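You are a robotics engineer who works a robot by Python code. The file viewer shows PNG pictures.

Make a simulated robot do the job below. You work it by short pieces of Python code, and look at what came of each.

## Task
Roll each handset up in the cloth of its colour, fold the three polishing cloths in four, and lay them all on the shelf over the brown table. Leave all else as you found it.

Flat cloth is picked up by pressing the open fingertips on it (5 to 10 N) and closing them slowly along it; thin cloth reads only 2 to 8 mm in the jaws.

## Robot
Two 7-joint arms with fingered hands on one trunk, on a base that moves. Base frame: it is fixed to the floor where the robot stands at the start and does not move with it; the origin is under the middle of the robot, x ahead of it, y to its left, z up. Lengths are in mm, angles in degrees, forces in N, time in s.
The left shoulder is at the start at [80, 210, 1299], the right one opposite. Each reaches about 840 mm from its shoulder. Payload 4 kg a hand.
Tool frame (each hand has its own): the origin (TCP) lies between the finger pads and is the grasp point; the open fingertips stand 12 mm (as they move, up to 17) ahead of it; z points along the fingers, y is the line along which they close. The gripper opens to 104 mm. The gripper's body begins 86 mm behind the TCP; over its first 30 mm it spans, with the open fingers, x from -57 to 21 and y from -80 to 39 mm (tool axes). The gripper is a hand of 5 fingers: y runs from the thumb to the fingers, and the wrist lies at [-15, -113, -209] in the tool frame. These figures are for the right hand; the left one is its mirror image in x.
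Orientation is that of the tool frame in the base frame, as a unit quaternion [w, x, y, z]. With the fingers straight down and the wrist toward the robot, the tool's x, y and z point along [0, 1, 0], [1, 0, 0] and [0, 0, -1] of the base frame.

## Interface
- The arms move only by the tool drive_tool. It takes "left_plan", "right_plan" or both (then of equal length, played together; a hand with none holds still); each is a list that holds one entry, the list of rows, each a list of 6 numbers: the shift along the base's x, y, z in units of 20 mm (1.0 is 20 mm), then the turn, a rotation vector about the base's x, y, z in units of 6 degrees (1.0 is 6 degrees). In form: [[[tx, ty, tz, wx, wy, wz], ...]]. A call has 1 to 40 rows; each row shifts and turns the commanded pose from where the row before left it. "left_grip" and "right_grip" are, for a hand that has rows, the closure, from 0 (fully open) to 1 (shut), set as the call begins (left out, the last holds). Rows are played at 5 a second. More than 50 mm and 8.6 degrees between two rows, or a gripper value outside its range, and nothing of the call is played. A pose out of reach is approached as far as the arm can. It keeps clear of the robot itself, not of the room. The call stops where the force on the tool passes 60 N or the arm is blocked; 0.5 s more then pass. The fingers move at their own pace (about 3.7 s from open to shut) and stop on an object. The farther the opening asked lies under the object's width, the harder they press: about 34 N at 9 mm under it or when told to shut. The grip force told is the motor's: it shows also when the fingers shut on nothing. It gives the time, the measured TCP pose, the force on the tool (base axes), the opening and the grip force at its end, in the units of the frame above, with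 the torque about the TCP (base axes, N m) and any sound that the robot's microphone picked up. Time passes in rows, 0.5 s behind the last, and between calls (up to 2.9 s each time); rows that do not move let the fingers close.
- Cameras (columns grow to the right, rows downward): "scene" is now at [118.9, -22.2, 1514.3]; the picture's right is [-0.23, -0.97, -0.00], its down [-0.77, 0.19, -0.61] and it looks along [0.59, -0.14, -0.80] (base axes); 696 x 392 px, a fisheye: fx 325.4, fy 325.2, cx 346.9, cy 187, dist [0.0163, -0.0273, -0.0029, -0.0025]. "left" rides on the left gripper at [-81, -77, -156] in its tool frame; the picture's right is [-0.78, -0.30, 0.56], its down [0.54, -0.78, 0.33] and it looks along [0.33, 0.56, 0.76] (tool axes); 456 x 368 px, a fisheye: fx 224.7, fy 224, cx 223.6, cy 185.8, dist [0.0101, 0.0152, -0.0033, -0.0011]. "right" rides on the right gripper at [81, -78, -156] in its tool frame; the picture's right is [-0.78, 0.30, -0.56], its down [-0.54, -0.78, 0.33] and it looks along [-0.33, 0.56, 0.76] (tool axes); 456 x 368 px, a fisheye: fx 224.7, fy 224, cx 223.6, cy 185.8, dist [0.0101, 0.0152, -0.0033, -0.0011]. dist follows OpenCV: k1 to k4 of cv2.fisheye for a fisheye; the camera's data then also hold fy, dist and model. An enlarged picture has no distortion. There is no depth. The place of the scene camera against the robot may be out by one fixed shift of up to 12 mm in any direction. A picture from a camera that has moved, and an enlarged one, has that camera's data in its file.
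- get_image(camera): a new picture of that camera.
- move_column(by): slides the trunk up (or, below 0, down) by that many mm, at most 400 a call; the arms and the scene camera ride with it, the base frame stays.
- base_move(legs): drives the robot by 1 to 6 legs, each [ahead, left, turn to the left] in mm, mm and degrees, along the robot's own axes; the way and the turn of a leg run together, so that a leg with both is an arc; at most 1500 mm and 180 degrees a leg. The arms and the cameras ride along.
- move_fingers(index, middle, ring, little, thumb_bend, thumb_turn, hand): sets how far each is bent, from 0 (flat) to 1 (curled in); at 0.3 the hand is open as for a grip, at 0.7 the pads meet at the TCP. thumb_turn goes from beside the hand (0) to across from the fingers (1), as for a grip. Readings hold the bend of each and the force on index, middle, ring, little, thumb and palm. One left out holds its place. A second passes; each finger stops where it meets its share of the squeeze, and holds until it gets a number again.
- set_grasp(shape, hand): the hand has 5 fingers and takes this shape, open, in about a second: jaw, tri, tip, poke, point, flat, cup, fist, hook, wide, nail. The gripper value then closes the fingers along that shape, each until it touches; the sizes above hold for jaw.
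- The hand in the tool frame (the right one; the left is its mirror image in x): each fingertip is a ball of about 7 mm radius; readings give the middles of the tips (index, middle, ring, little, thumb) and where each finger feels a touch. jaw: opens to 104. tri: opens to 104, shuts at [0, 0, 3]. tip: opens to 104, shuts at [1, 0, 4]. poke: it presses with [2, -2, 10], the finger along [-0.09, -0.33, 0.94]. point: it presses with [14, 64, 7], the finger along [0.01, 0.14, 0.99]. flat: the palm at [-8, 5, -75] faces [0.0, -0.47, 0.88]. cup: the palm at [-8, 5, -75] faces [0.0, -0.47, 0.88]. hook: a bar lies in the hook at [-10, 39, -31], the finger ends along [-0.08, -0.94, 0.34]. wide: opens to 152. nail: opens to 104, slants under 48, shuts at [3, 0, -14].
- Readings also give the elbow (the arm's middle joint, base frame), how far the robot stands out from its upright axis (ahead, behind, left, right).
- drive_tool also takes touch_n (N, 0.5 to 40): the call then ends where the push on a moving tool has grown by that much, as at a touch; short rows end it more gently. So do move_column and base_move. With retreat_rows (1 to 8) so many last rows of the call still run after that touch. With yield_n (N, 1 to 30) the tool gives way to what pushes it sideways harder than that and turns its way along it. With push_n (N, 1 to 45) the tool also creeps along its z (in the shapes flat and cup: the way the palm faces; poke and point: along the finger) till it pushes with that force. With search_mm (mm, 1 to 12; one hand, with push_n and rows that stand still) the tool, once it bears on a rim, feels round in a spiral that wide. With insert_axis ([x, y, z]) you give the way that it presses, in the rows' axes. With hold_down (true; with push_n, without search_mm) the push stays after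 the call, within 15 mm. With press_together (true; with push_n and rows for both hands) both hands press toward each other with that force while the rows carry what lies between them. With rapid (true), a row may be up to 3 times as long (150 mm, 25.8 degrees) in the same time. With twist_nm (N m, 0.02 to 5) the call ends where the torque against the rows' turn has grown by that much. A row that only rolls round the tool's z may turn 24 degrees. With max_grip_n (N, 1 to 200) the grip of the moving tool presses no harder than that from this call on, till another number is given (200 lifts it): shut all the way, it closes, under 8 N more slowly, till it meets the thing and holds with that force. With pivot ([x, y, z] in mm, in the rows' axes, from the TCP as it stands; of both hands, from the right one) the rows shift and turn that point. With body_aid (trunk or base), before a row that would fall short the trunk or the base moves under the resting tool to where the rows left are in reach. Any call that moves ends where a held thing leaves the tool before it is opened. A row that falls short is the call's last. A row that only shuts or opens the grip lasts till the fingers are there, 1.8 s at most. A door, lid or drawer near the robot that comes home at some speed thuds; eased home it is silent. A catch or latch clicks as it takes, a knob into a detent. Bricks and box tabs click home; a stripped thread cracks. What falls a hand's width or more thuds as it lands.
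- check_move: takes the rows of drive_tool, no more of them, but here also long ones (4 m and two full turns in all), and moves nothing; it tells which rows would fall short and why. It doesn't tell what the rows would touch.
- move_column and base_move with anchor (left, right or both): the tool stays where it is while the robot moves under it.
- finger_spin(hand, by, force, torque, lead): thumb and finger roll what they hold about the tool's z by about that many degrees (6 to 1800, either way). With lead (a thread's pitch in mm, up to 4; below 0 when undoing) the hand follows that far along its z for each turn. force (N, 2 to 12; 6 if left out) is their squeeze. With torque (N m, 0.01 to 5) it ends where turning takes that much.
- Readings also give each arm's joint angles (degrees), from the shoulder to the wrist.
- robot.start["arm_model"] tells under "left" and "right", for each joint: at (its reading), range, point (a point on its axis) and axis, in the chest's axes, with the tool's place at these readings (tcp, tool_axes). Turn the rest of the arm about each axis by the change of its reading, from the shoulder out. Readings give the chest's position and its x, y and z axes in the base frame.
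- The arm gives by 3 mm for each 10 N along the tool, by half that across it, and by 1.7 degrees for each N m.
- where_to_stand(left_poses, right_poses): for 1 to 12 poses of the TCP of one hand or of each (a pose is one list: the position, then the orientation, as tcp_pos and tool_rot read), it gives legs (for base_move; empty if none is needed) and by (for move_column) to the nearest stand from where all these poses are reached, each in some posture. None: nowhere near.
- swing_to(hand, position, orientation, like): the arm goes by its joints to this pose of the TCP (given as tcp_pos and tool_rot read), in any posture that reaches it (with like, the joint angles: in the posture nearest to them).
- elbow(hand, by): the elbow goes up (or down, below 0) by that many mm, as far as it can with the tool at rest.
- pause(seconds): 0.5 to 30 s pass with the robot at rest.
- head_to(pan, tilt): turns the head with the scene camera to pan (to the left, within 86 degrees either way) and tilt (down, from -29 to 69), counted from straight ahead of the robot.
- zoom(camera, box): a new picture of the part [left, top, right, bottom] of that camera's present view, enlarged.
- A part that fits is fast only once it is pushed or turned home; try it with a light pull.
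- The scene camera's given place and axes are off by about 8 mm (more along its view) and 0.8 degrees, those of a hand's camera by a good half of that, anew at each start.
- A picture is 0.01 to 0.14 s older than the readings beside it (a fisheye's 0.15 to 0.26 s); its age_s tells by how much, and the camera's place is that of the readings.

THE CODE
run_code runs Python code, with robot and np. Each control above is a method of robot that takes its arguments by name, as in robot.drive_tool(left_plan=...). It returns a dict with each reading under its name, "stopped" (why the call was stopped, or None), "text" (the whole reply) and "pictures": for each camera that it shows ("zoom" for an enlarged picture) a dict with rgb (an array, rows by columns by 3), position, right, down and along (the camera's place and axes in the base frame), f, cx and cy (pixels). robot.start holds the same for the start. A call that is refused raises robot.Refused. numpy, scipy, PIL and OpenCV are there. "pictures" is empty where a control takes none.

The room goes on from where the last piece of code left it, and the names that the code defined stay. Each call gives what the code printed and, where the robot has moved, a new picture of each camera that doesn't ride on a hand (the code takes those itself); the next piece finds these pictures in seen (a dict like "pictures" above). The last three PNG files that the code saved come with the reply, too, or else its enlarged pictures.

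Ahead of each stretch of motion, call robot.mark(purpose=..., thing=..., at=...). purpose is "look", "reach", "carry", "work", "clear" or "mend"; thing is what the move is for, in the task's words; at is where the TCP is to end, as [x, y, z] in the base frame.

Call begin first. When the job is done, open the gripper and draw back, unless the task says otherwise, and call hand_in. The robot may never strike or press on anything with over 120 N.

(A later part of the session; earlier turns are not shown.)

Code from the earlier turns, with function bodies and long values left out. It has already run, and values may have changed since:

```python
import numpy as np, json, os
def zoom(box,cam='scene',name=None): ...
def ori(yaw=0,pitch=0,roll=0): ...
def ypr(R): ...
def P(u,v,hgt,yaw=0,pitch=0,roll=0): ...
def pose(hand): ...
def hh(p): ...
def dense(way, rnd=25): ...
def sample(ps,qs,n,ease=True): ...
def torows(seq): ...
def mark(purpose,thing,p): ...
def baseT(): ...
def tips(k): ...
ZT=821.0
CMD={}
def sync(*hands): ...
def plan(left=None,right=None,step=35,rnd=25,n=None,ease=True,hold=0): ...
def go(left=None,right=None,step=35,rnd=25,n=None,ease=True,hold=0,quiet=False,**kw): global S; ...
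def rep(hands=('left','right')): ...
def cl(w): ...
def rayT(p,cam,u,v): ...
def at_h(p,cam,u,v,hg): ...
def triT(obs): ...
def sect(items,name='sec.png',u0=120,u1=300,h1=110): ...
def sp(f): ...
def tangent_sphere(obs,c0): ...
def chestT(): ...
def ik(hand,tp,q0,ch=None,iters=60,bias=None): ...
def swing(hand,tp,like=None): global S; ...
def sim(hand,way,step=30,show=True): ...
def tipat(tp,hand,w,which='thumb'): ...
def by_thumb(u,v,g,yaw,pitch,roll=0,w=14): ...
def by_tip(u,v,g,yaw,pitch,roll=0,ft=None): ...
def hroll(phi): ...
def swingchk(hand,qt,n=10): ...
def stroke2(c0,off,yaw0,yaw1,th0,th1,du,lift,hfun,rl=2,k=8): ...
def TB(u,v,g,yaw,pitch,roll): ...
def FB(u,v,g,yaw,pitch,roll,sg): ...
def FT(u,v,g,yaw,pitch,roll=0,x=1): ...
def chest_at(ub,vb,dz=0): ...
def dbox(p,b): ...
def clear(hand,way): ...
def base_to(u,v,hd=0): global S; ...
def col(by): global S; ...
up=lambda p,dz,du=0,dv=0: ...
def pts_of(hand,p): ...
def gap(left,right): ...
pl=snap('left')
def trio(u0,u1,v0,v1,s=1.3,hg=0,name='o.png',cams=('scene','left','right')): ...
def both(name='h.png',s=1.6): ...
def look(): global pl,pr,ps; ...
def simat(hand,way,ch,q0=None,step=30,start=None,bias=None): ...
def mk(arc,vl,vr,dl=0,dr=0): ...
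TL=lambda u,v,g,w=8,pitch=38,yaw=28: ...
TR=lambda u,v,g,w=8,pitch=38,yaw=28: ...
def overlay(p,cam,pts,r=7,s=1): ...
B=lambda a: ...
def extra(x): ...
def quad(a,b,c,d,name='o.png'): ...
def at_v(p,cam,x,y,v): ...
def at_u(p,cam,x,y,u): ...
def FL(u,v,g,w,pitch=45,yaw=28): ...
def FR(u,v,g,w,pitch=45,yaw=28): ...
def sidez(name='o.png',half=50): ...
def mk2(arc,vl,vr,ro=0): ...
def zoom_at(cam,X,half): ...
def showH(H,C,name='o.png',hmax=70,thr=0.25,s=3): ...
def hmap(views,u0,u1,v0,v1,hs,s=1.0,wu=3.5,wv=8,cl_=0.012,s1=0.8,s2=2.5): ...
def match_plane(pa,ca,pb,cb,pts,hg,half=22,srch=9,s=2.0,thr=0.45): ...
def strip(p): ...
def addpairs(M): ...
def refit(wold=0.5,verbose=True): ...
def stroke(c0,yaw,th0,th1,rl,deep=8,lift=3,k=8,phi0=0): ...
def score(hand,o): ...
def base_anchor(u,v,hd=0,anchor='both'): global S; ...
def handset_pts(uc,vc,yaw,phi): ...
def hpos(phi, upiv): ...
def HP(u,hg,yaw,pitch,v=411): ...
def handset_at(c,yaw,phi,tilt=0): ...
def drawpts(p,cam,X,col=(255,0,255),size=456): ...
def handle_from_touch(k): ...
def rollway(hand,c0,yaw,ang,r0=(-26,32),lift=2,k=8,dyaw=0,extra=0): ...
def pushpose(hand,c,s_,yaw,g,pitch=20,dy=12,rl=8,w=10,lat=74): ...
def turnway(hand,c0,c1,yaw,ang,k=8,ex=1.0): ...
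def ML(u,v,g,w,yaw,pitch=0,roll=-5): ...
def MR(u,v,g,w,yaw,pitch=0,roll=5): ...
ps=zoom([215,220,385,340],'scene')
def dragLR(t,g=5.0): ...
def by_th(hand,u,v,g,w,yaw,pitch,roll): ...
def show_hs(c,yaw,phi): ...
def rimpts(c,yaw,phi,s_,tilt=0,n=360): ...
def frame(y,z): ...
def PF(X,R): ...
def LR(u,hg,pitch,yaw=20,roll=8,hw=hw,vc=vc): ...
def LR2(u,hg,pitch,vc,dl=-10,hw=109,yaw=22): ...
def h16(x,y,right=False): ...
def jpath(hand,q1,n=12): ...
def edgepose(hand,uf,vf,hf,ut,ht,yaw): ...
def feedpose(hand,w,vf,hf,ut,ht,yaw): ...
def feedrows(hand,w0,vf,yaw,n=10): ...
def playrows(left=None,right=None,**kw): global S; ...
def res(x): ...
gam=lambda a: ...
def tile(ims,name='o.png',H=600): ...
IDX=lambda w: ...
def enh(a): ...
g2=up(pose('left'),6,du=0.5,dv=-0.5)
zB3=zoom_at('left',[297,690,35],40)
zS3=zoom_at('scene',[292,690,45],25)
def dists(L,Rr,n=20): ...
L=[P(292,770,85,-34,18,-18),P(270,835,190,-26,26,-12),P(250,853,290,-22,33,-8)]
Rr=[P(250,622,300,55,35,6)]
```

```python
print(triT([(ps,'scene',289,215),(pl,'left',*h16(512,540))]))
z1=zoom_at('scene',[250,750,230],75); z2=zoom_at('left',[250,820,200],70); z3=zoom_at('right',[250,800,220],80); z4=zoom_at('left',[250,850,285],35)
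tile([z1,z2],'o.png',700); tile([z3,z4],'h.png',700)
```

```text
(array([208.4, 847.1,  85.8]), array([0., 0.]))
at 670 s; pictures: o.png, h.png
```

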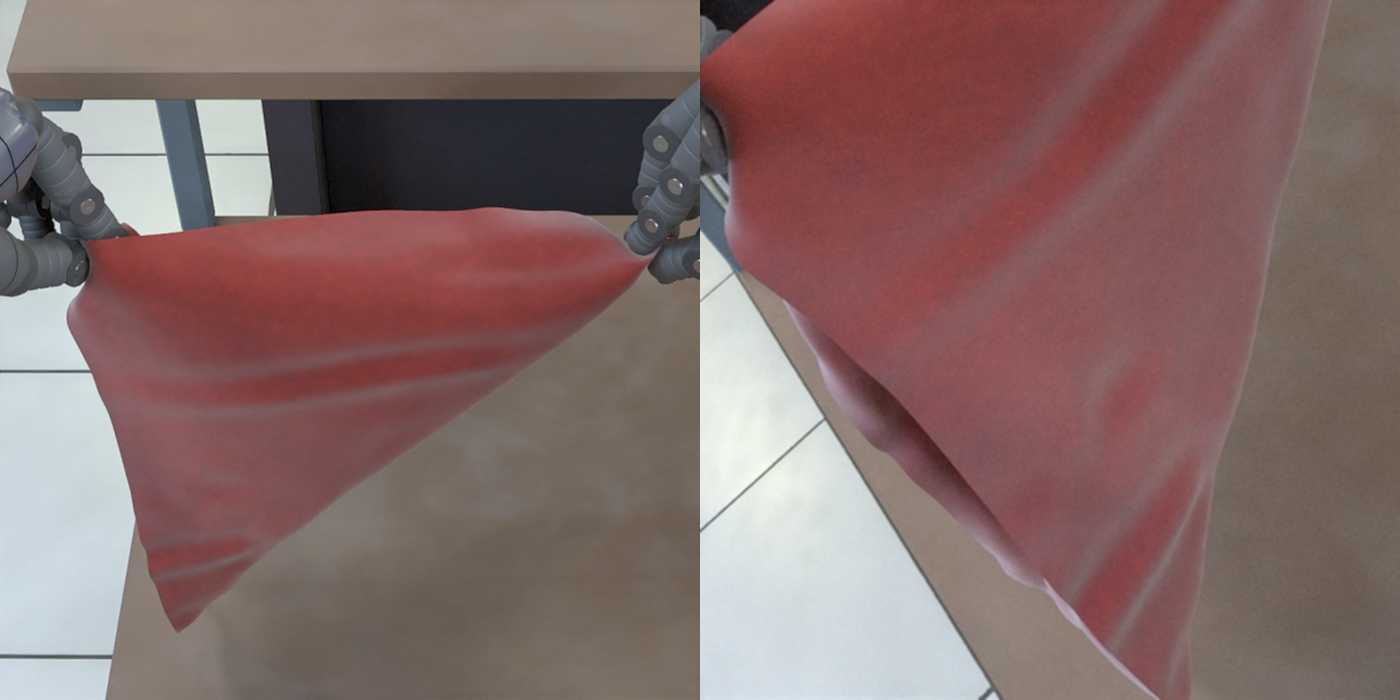

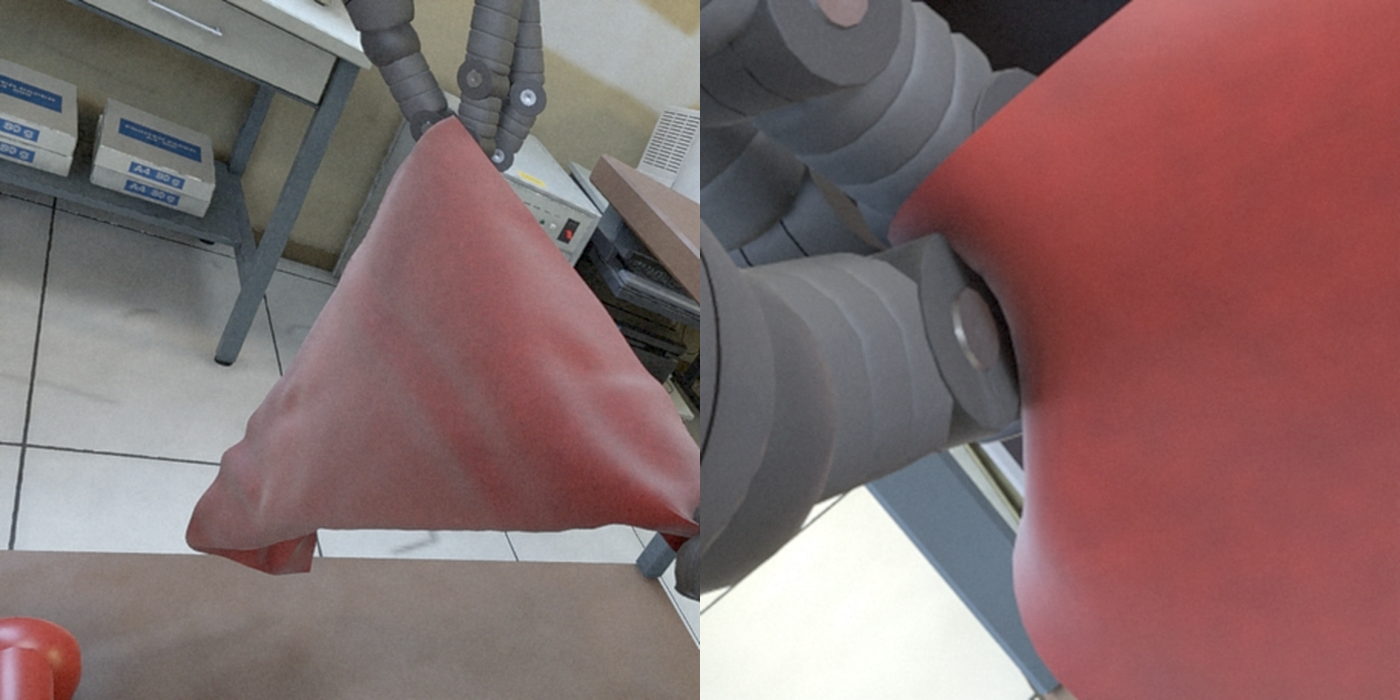

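```python
z1=zoom_at('scene',[215,835,120],25); z2=zoom_at('left',[220,840,120],38); z3=zoom_at('right',[225,835,115],38)
z4=zoom_at('scene',[255,640,290],25); z5=zoom_at('left',[255,640,290],38); z6=zoom_at('right',[250,635,285],45)
tile([z1,z2,z3],'o.png',600); tile([z4,z5,z6],'h.png',600)
```

```text
at 670 s; pictures: o.png, h.png
```

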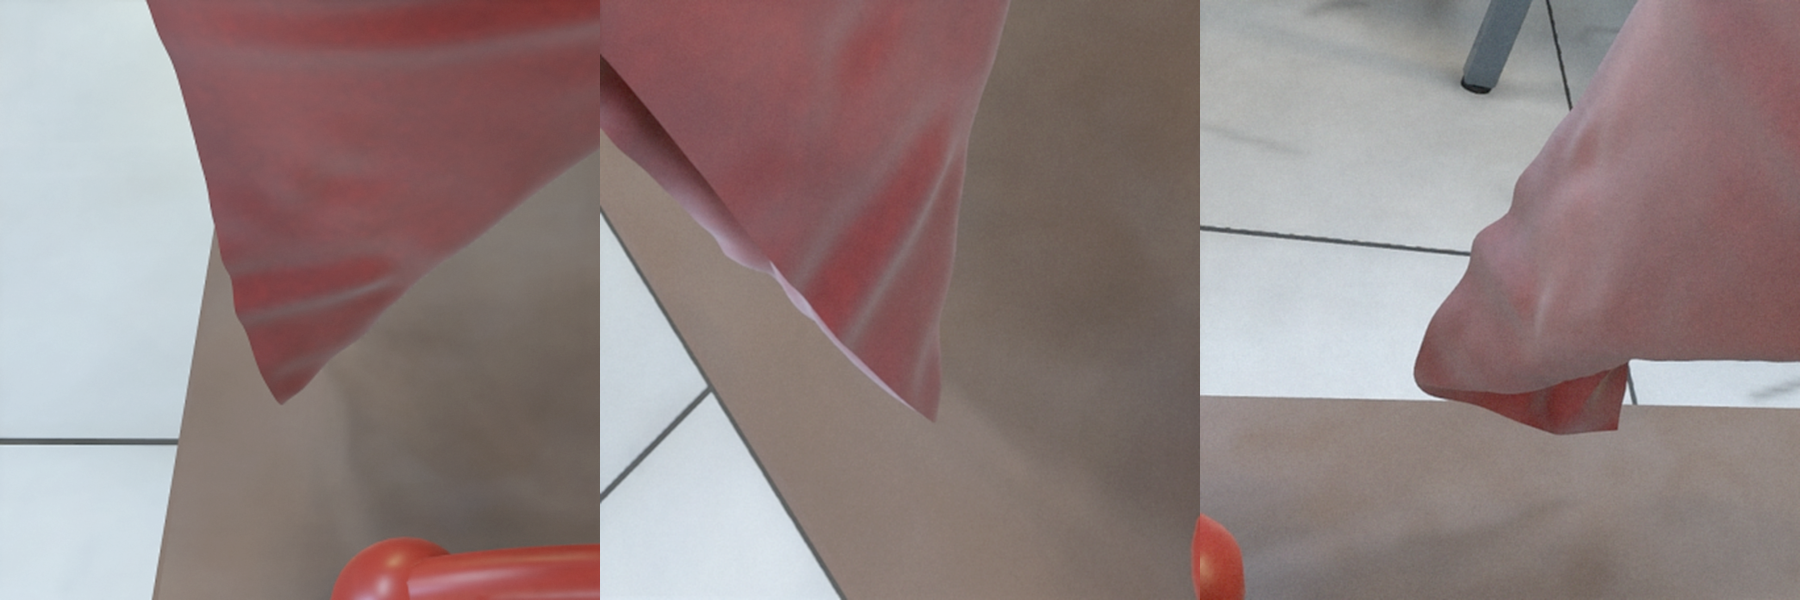

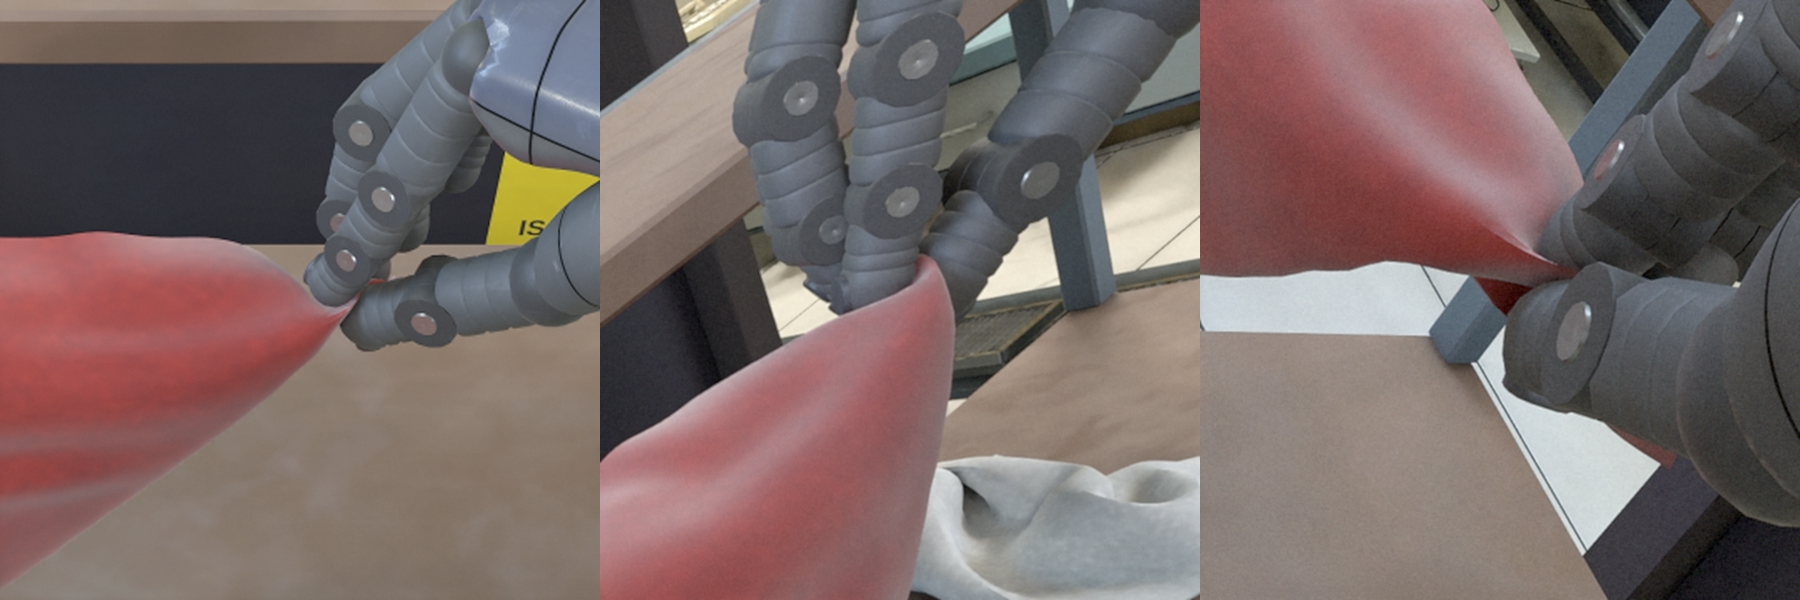

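```python
sync()
L=[P(232,862,420,-22,36,-8)]; Rr=[P(235,640,440,66,36,6)]
dists(L,Rr)
print(score('left',sim('left',L)),score('right',sim('right',Rr))); clear('left',L); clear('right',Rr)
mark('mend','red cloth',Rr[-1])
go(left=L,right=Rr,step=35)
look(); both()
```

```text
dist [231, 230, 230, 229, 229, 229, 228, 228, 227, 227, 226, 226, 225, 225, 225, 224, 224, 223, 223, 223, 222]
end [  1.  38.  12. 115.  35. -89. -16.   0.] min [ -2.  20.  12. 108.  35. -89. -28.   0.] max [  1.  38.  12. 115.  37. -69. -16.   0.] elbow [-57.8 924.5 245.2]
end [ 16.  55.  -8.  84.  77. -93. -35.   0.] min [ 16.  33.  -8.  84.  69. -93. -48.   0.] max [ 17.  55.  -8.  88.  77. -81. -35.   0.] elbow [ -2.7 440.  303.3]
(26, 4, 0) (22, 4, 0)
left clear (shelf, table): {'wrist': (226, 352), 'cam': (237, 363), 'neck': (171, 340), 'back': (84, 326), 'fing': (49, 315)}
right clear (shelf, table): {'wrist': (139, 348), 'cam': (214, 365), 'neck': (115, 343), 'back': (68, 335), 'fing': (51, 325)}
L [232.1 862.1 420.2] ypr [-21.8  35.6  -8. ] F [ 0.7 -0.9 -2.7] w 0.0 gf 14.4 ff [0.1, 0.1, 0.1, 0.0, 0.0, 0.0] q [1, 39, 13, 116, 34, -91, -16]
R [234.4 640.2 440.4] ypr [65.9 35.6  5.9] F [ 0.6 -2.7 -1.3] w 0.0 gf 16.0 ff [0.0, 0.0, 0.1, 0.0, 0.0, 0.0] q [15, 55, -7, 86, 77, -93, -34]
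at 672 s; pictures: scene, h.png
```

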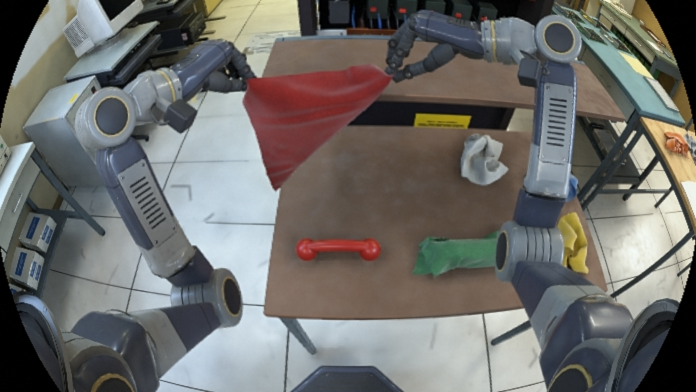

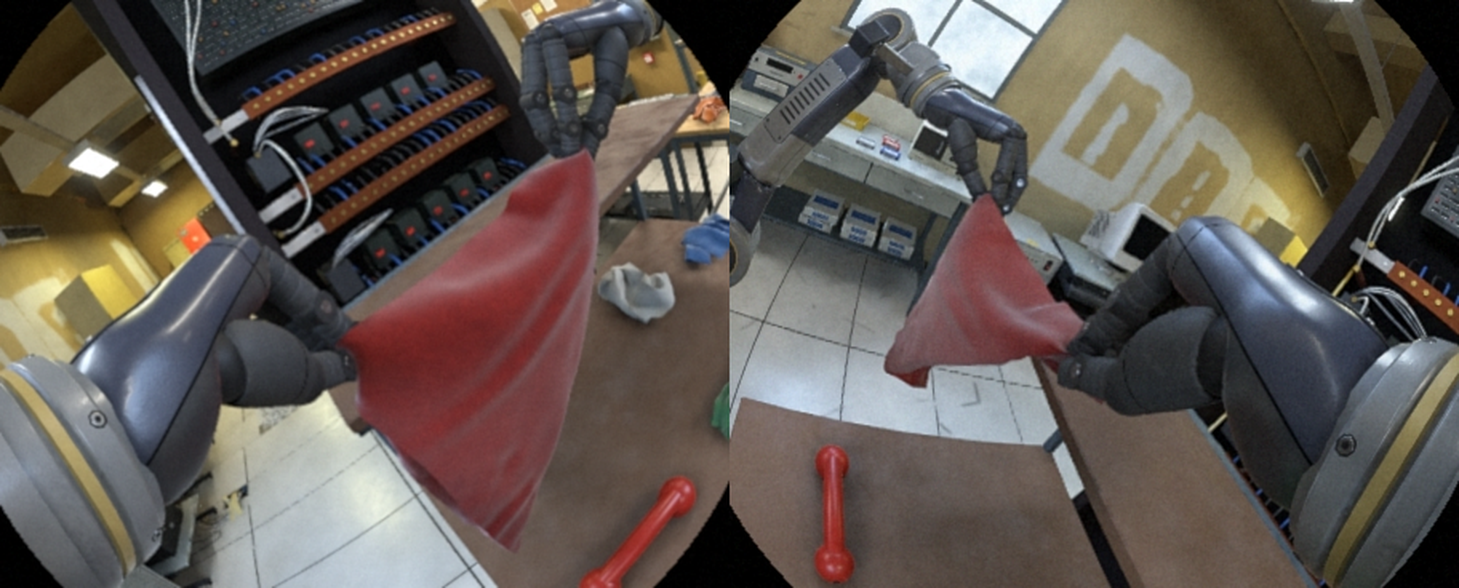

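```python
mark('mend','red cloth',P(232,862,420))
go(left=[up(CMD['left'],0,dv=4)],n=2,hold=5,left_grip=1-42/104)
look(); both()
```

```text
L [232.4 866.3 420.5] ypr [-22.   36.   -7.8] F [-0.3 -0.3 -2.5] w 39.5 gf 0.0 ff [0.1, 0.1, 0.0, 0.0, 0.0, 0.0] q [1, 38, 14, 116, 35, -90, -16]
at 674 s; pictures: scene, h.png
```

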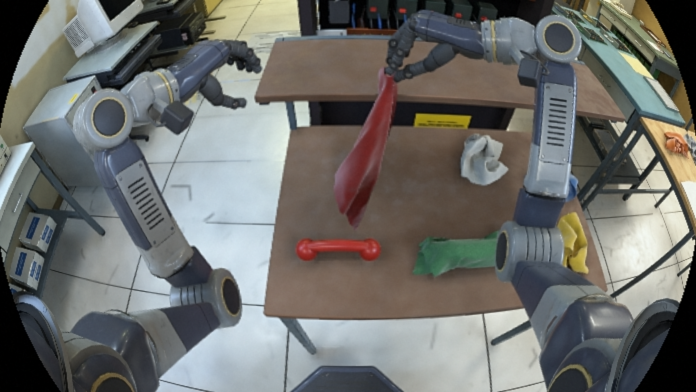

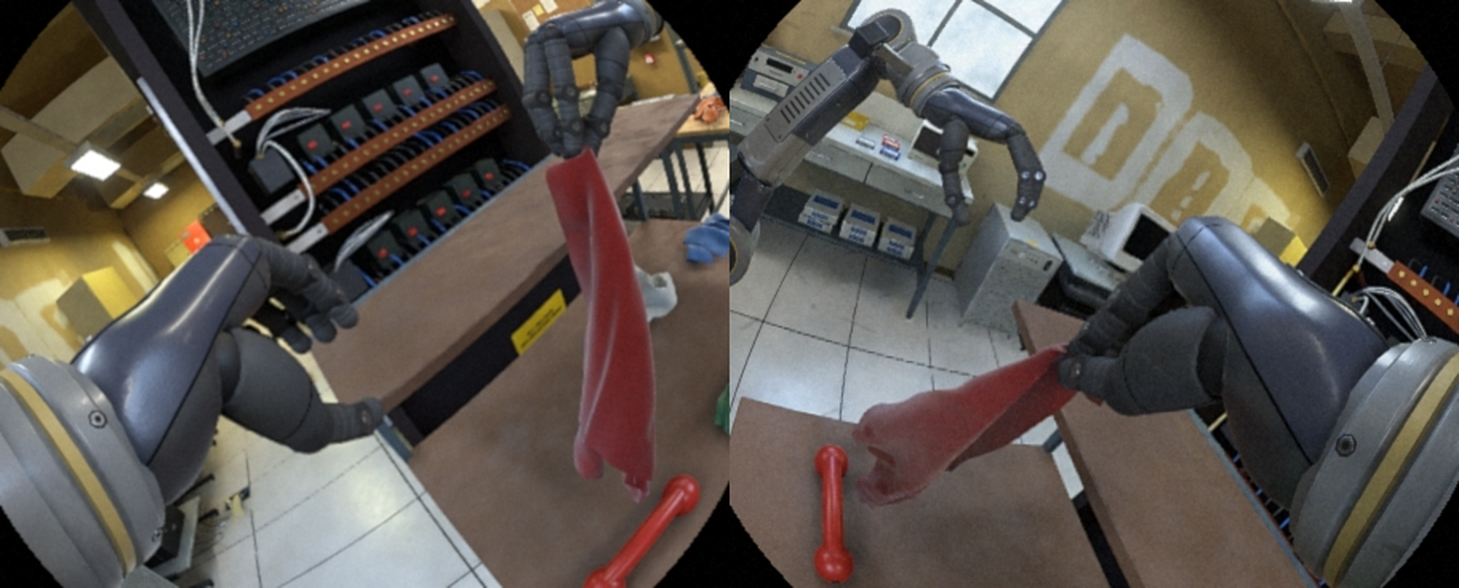

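```python
S=robot.pause(seconds=1.5); look()
z1=zoom_at('scene',[235,655,250],75); z2=zoom_at('left',[235,655,200],80); z3=zoom_at('right',[235,650,250],70)
tile([z1,z2],'o.png',750); tile([z3],'h.png',750)
```

```text
at 679 s; pictures: scene, o.png, h.png
```

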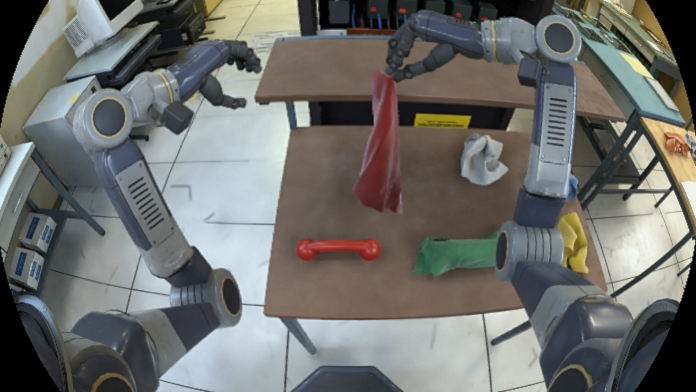

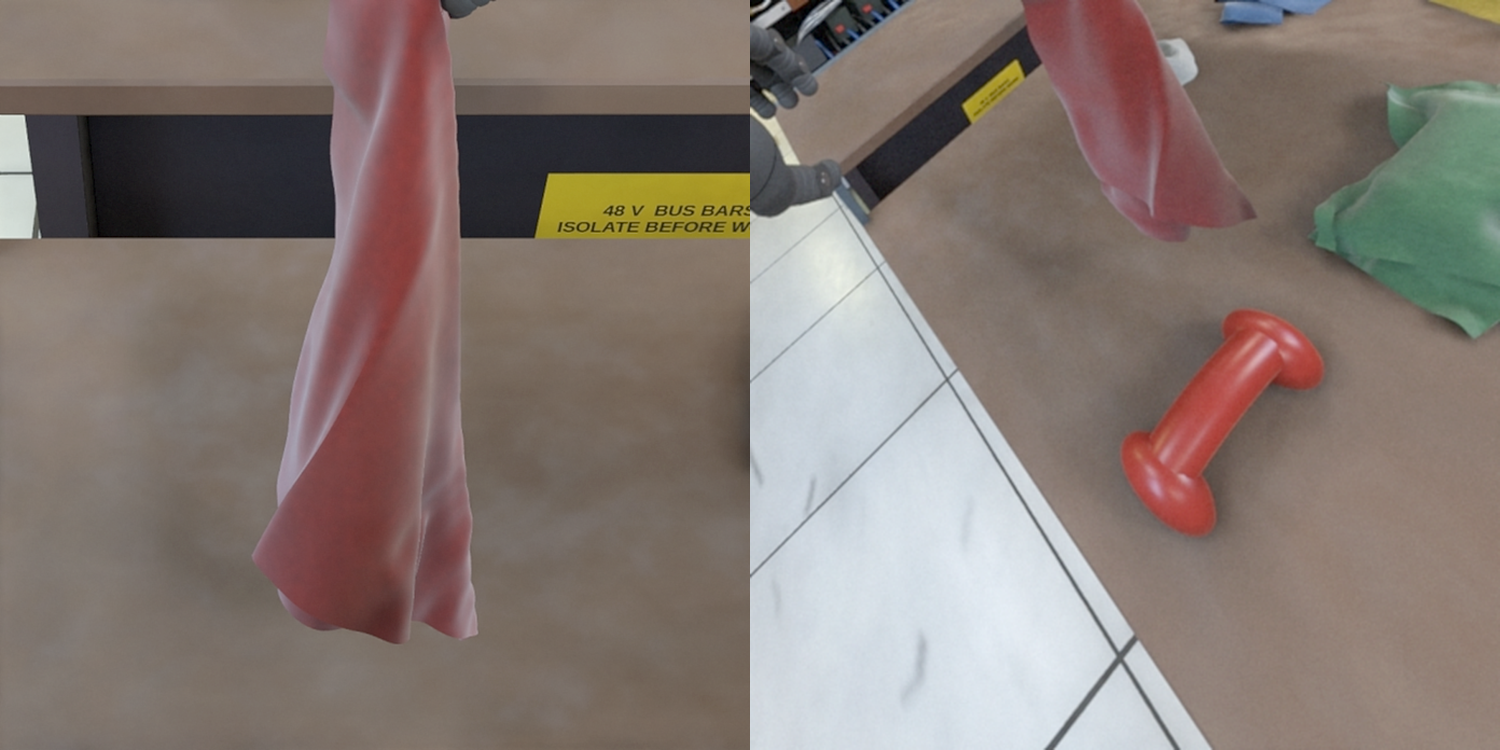

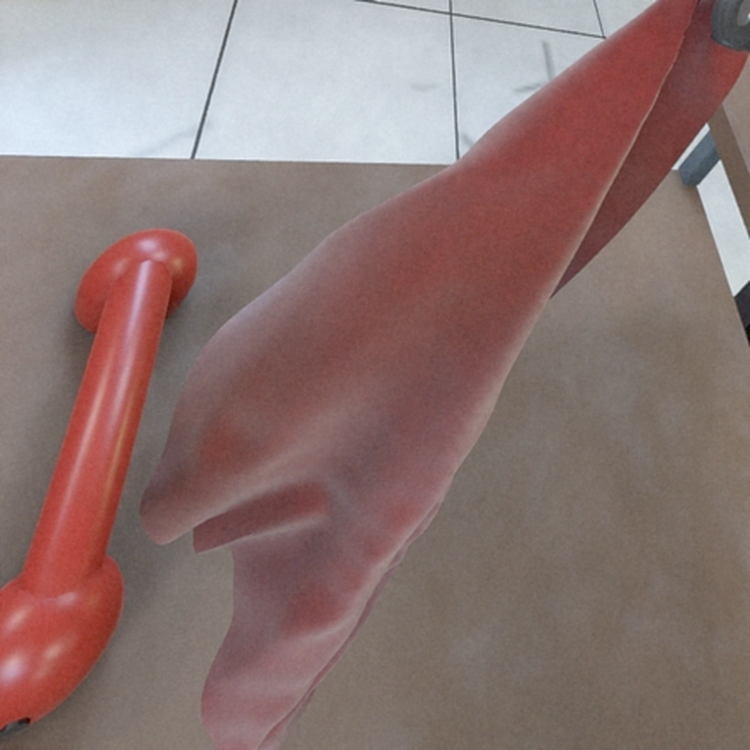

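```python
look()
z1=zoom_at('scene',[230,650,170],40); z2=zoom_at('left',[230,650,170],45); z3=zoom_at('right',[230,640,170],50)
tile([z1,z2],'o.png',750); tile([z3],'h.png',750)
```

```text
at 682 s; pictures: o.png, h.png
```

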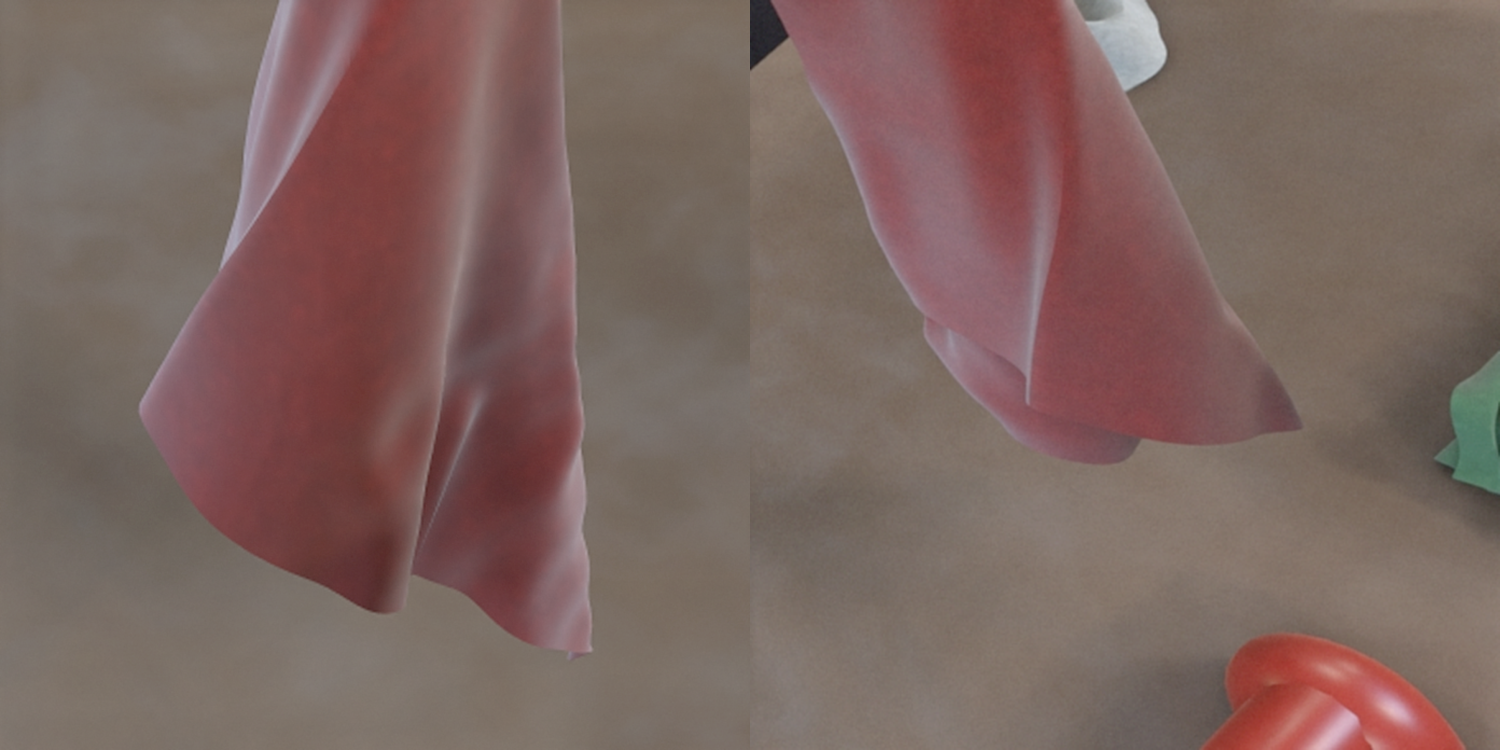

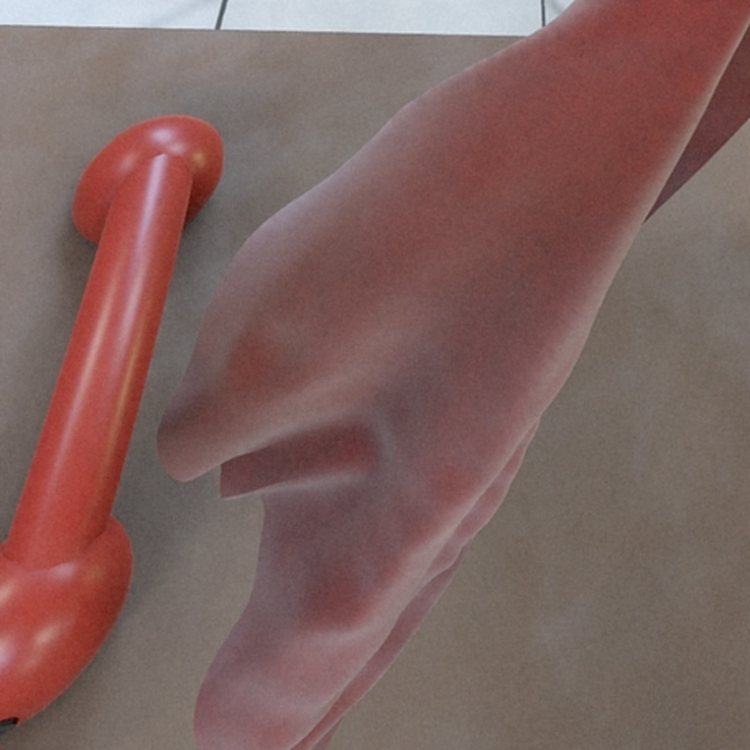

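```python
z4=zoom_at('right',[250,610,130],45)
k=456/750; ks=696/750
print('lobe2',triT([(z1,'scene',140*ks,408*ks),(z2,'left',(1030-750)*k,402*k)]))
print('lobe3',triT([(z1,'scene',398*ks,612*ks),(z2,'left',(1303-750)*k,430*k),(z3,'right',175*k,478*k)]))
print(at_v(z1,'scene',590*ks,652*ks,600),at_u(z1,'scene',590*ks,652*ks,250))
tile([z4,zoom_at('scene',[250,610,130],20)],'o.png',750)
```

```text
lobe2 (array([193.5, 704.3, 206.8]), array([0.1, 0.1]))
lobe3 (array([166.6, 644.2, 160.2]), array([3.3, 2.4, 1.8]))
[169.2 600.  144.6] [250.  575.8  11.5]
at 682 s; pictures: o.png
```

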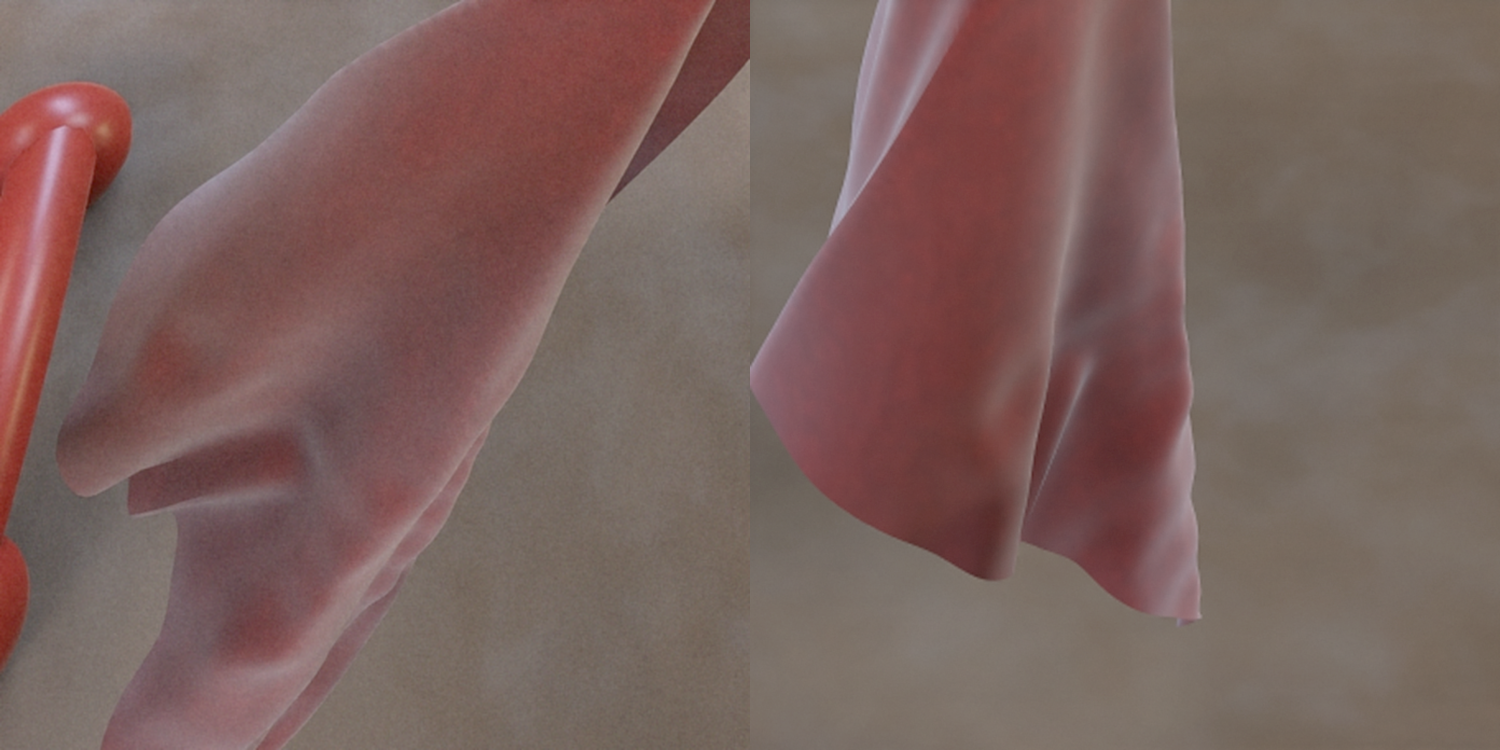

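```python
zA=z2; zS=z1
print('B?',at_h(zA,'left',(920-750)*k,305*k,198),'valley',at_h(zA,'left',(1025-750)*k,365*k,205),'cuff',at_h(zA,'left',(1090-750)*k,462*k,160))
R=ori(15,4,-55); g=PF([201,692,220],R); pre=(g[0]-R.apply([0,0,60]),R)
print(hh(pre[0])); sync()
w1=P(205,820,310,-3,18,-35)
print(score('left',sim('left',[w1,pre,g]))); gap([w1,pre,g],[CMD['right']])
```

```text
B? [239.9 682.3 198. ] valley [201.8 691.5 205. ] cuff [192.9 689.2 160. ]
[186.  738.9 254.3]
end [-28.   5.  10. 106.  15. -48.  47.   0.] min [-28.   4.  10. 106.  15. -90. -16.   0.] max [  1.  39.  17. 116.  35. -48.  47.   0.] elbow [-221.7  917.4  192.4]
(25, 8, 0)
hand gap min 166 at 30 end 166
at 682 s; pictures: none, as the robot has not moved
```

```python
mark('reach','red cloth',g)
pre=(g[0]-R.apply([0,0,75]),R)
go(left=[w1,pre],step=35,left_grip=1-34/104)
look(); zB=zoom_at('left',[210,680,190],60); zS=zoom_at('scene',[215,670,190],40)
tile([zB,zS],'o.png',750); both()
```

```text
L [182.3 750.5 262.7] ypr [ 14.9   4.2 -55.1] F [ 1.4  0.2 -2.5] w 33.8 gf 0.0 ff [0.0, 0.0, 0.0, 0.0, 0.1, 0.1] q [-20, 4, 14, 117, 26, -60, 39]
at 685 s; pictures: scene, o.png, h.png
```

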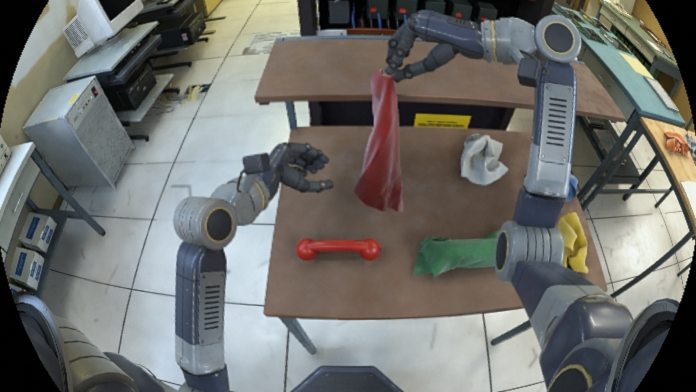

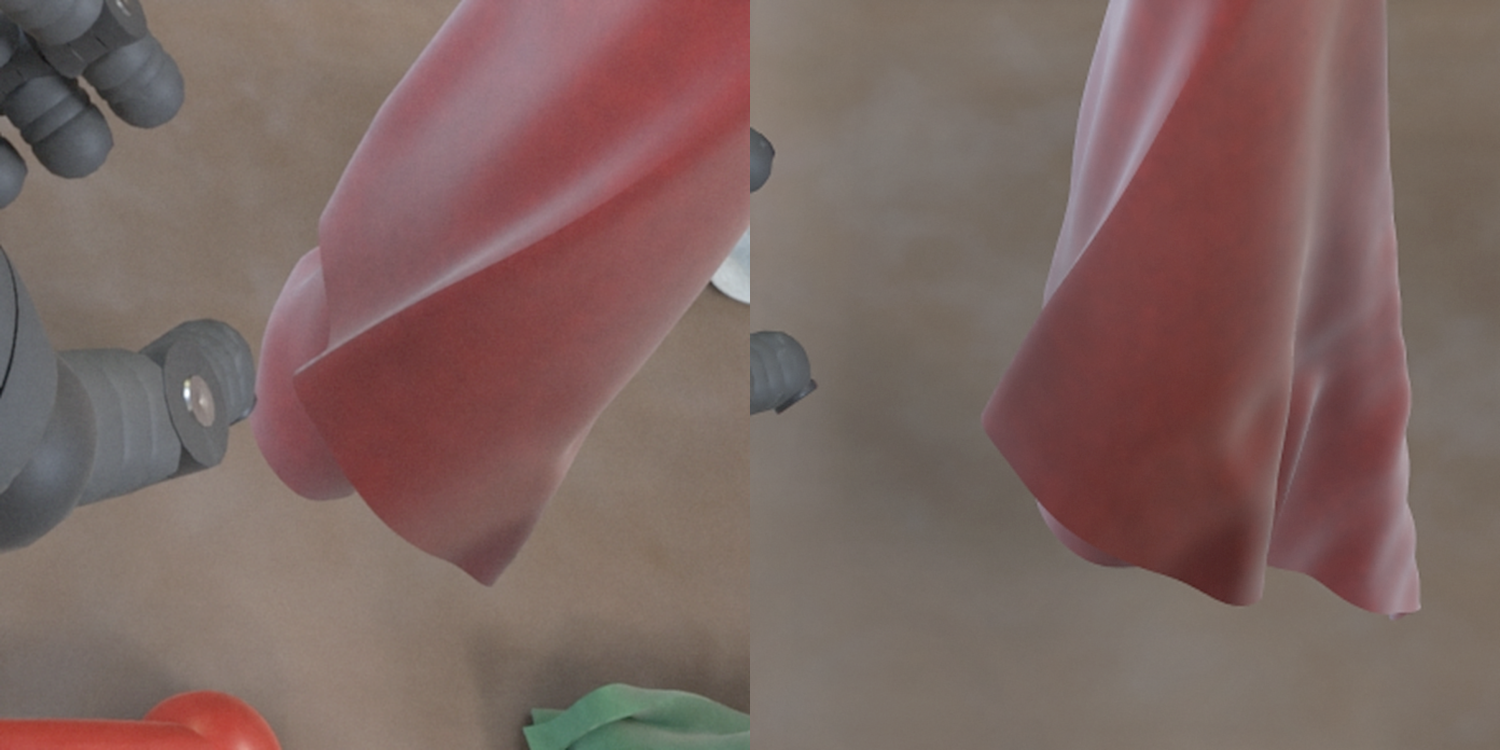

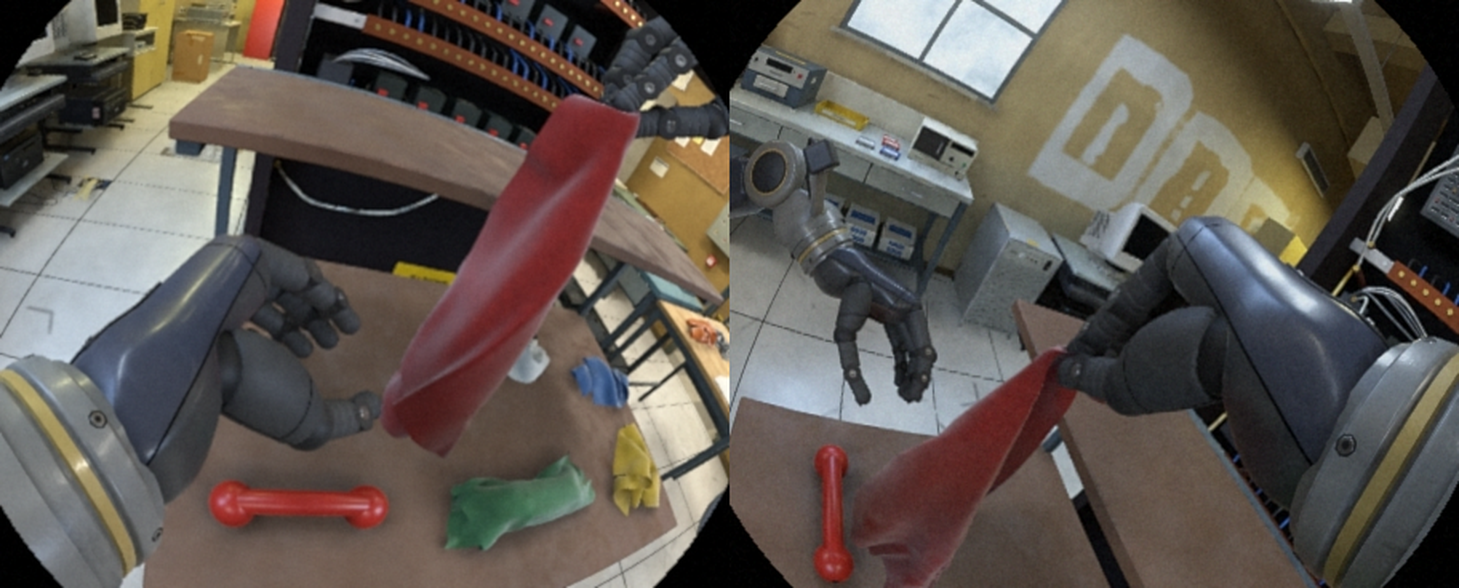

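```python
print('lobe2',triT([(zS,'scene',233*ks,420*ks),(zB,'left',294*k,374*k)]))
print('lobe3',triT([(zS,'scene',503*ks,603*ks),(zB,'left',490*k,584*k)]))
print('B',triT([(zA,'left',170*k,305*k),(zB,'left',319*k,222*k)]))
print('valley',triT([(zA,'left',275*k,365*k),(zB,'left',328*k,345*k)]))
print('ridge',triT([(zS,'scene',335*ks,250*ks),(zB,'left',450*k,285*k)]))
ims=[]
for i in range(3):
    ims.append(zoom([330,150,420,230],'scene')['rgb'])
print([np.abs(ims[i].astype(int)-ims[0]).mean() for i in (1,2)])
```

```text
lobe2 (array([190.4, 701.9, 204.6]), array([0.9, 0.9]))
lobe3 (array([165. , 641.8, 166.9]), array([2.7, 2.7]))
B (array([250.5, 672.4, 177.5]), array([2.2, 2.2]))
valley (array([212.8, 678.3, 179.6]), array([1.7, 1.7]))
ridge (array([197.5, 681.6, 244.2]), array([7.7, 7.7]))
[np.float64(0.805918191526842), np.float64(0.8072517560664112)]
at 685 s; pictures: 1397_zoom.png, 1398_zoom.png, 1399_zoom.png
```

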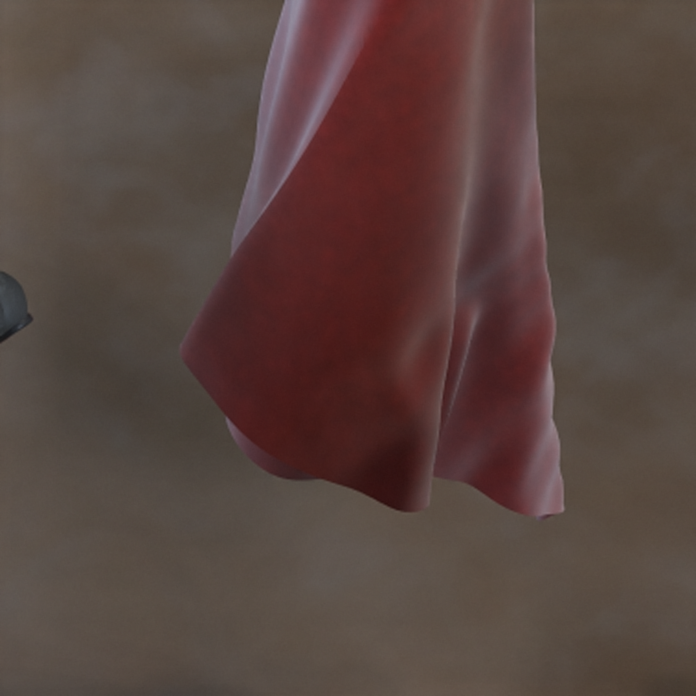

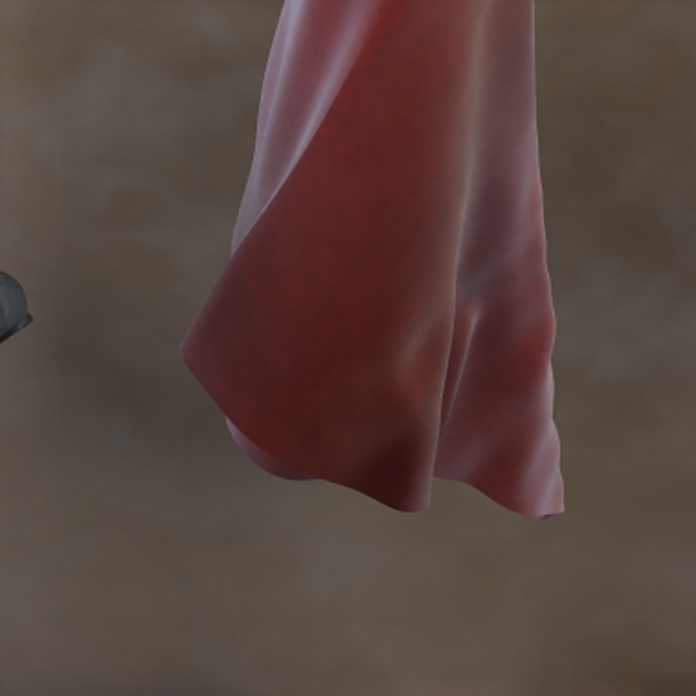

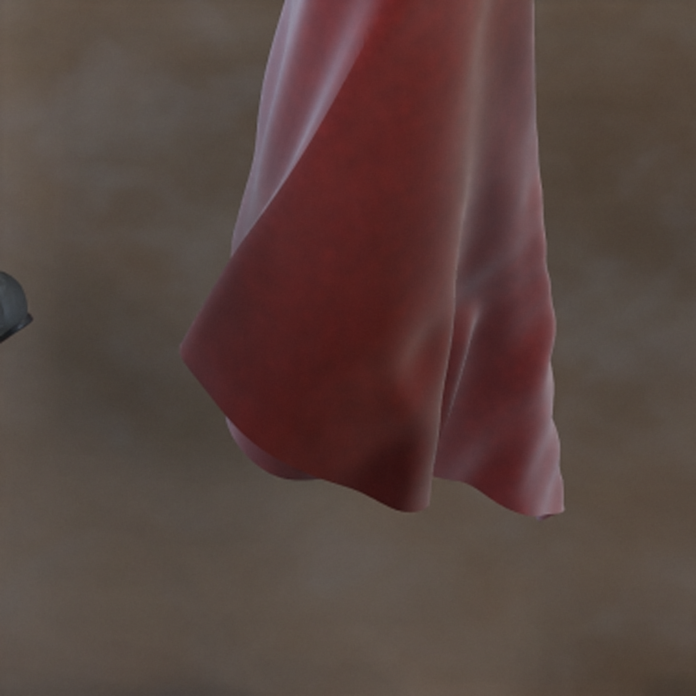

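```python
g=(np.array([195.5,687.5,ZT+206.])-R.apply([0,0,3]),R)
pre2=(g[0]-R.apply([0,0,30]),R)
mark('reach','red cloth',g)
go(left=[pre2,g],step=18,rnd=10)
look(); z1=zoom_at('left',[197,688,205],45); z2=zoom_at('scene',[197,688,205],25)
tile([z1,z2],'o.png',700)
```

```text
L [194.6 689.3 207.6] ypr [ 14.9   4.2 -55.1] F [ 2.4  1.  -2. ] w 33.8 gf 0.0 ff [0.0, 0.1, 0.0, 0.1, 0.1, 0.0] q [-27, 3, 7, 106, 16, -44, 47]
at 688 s; pictures: scene, o.png
```

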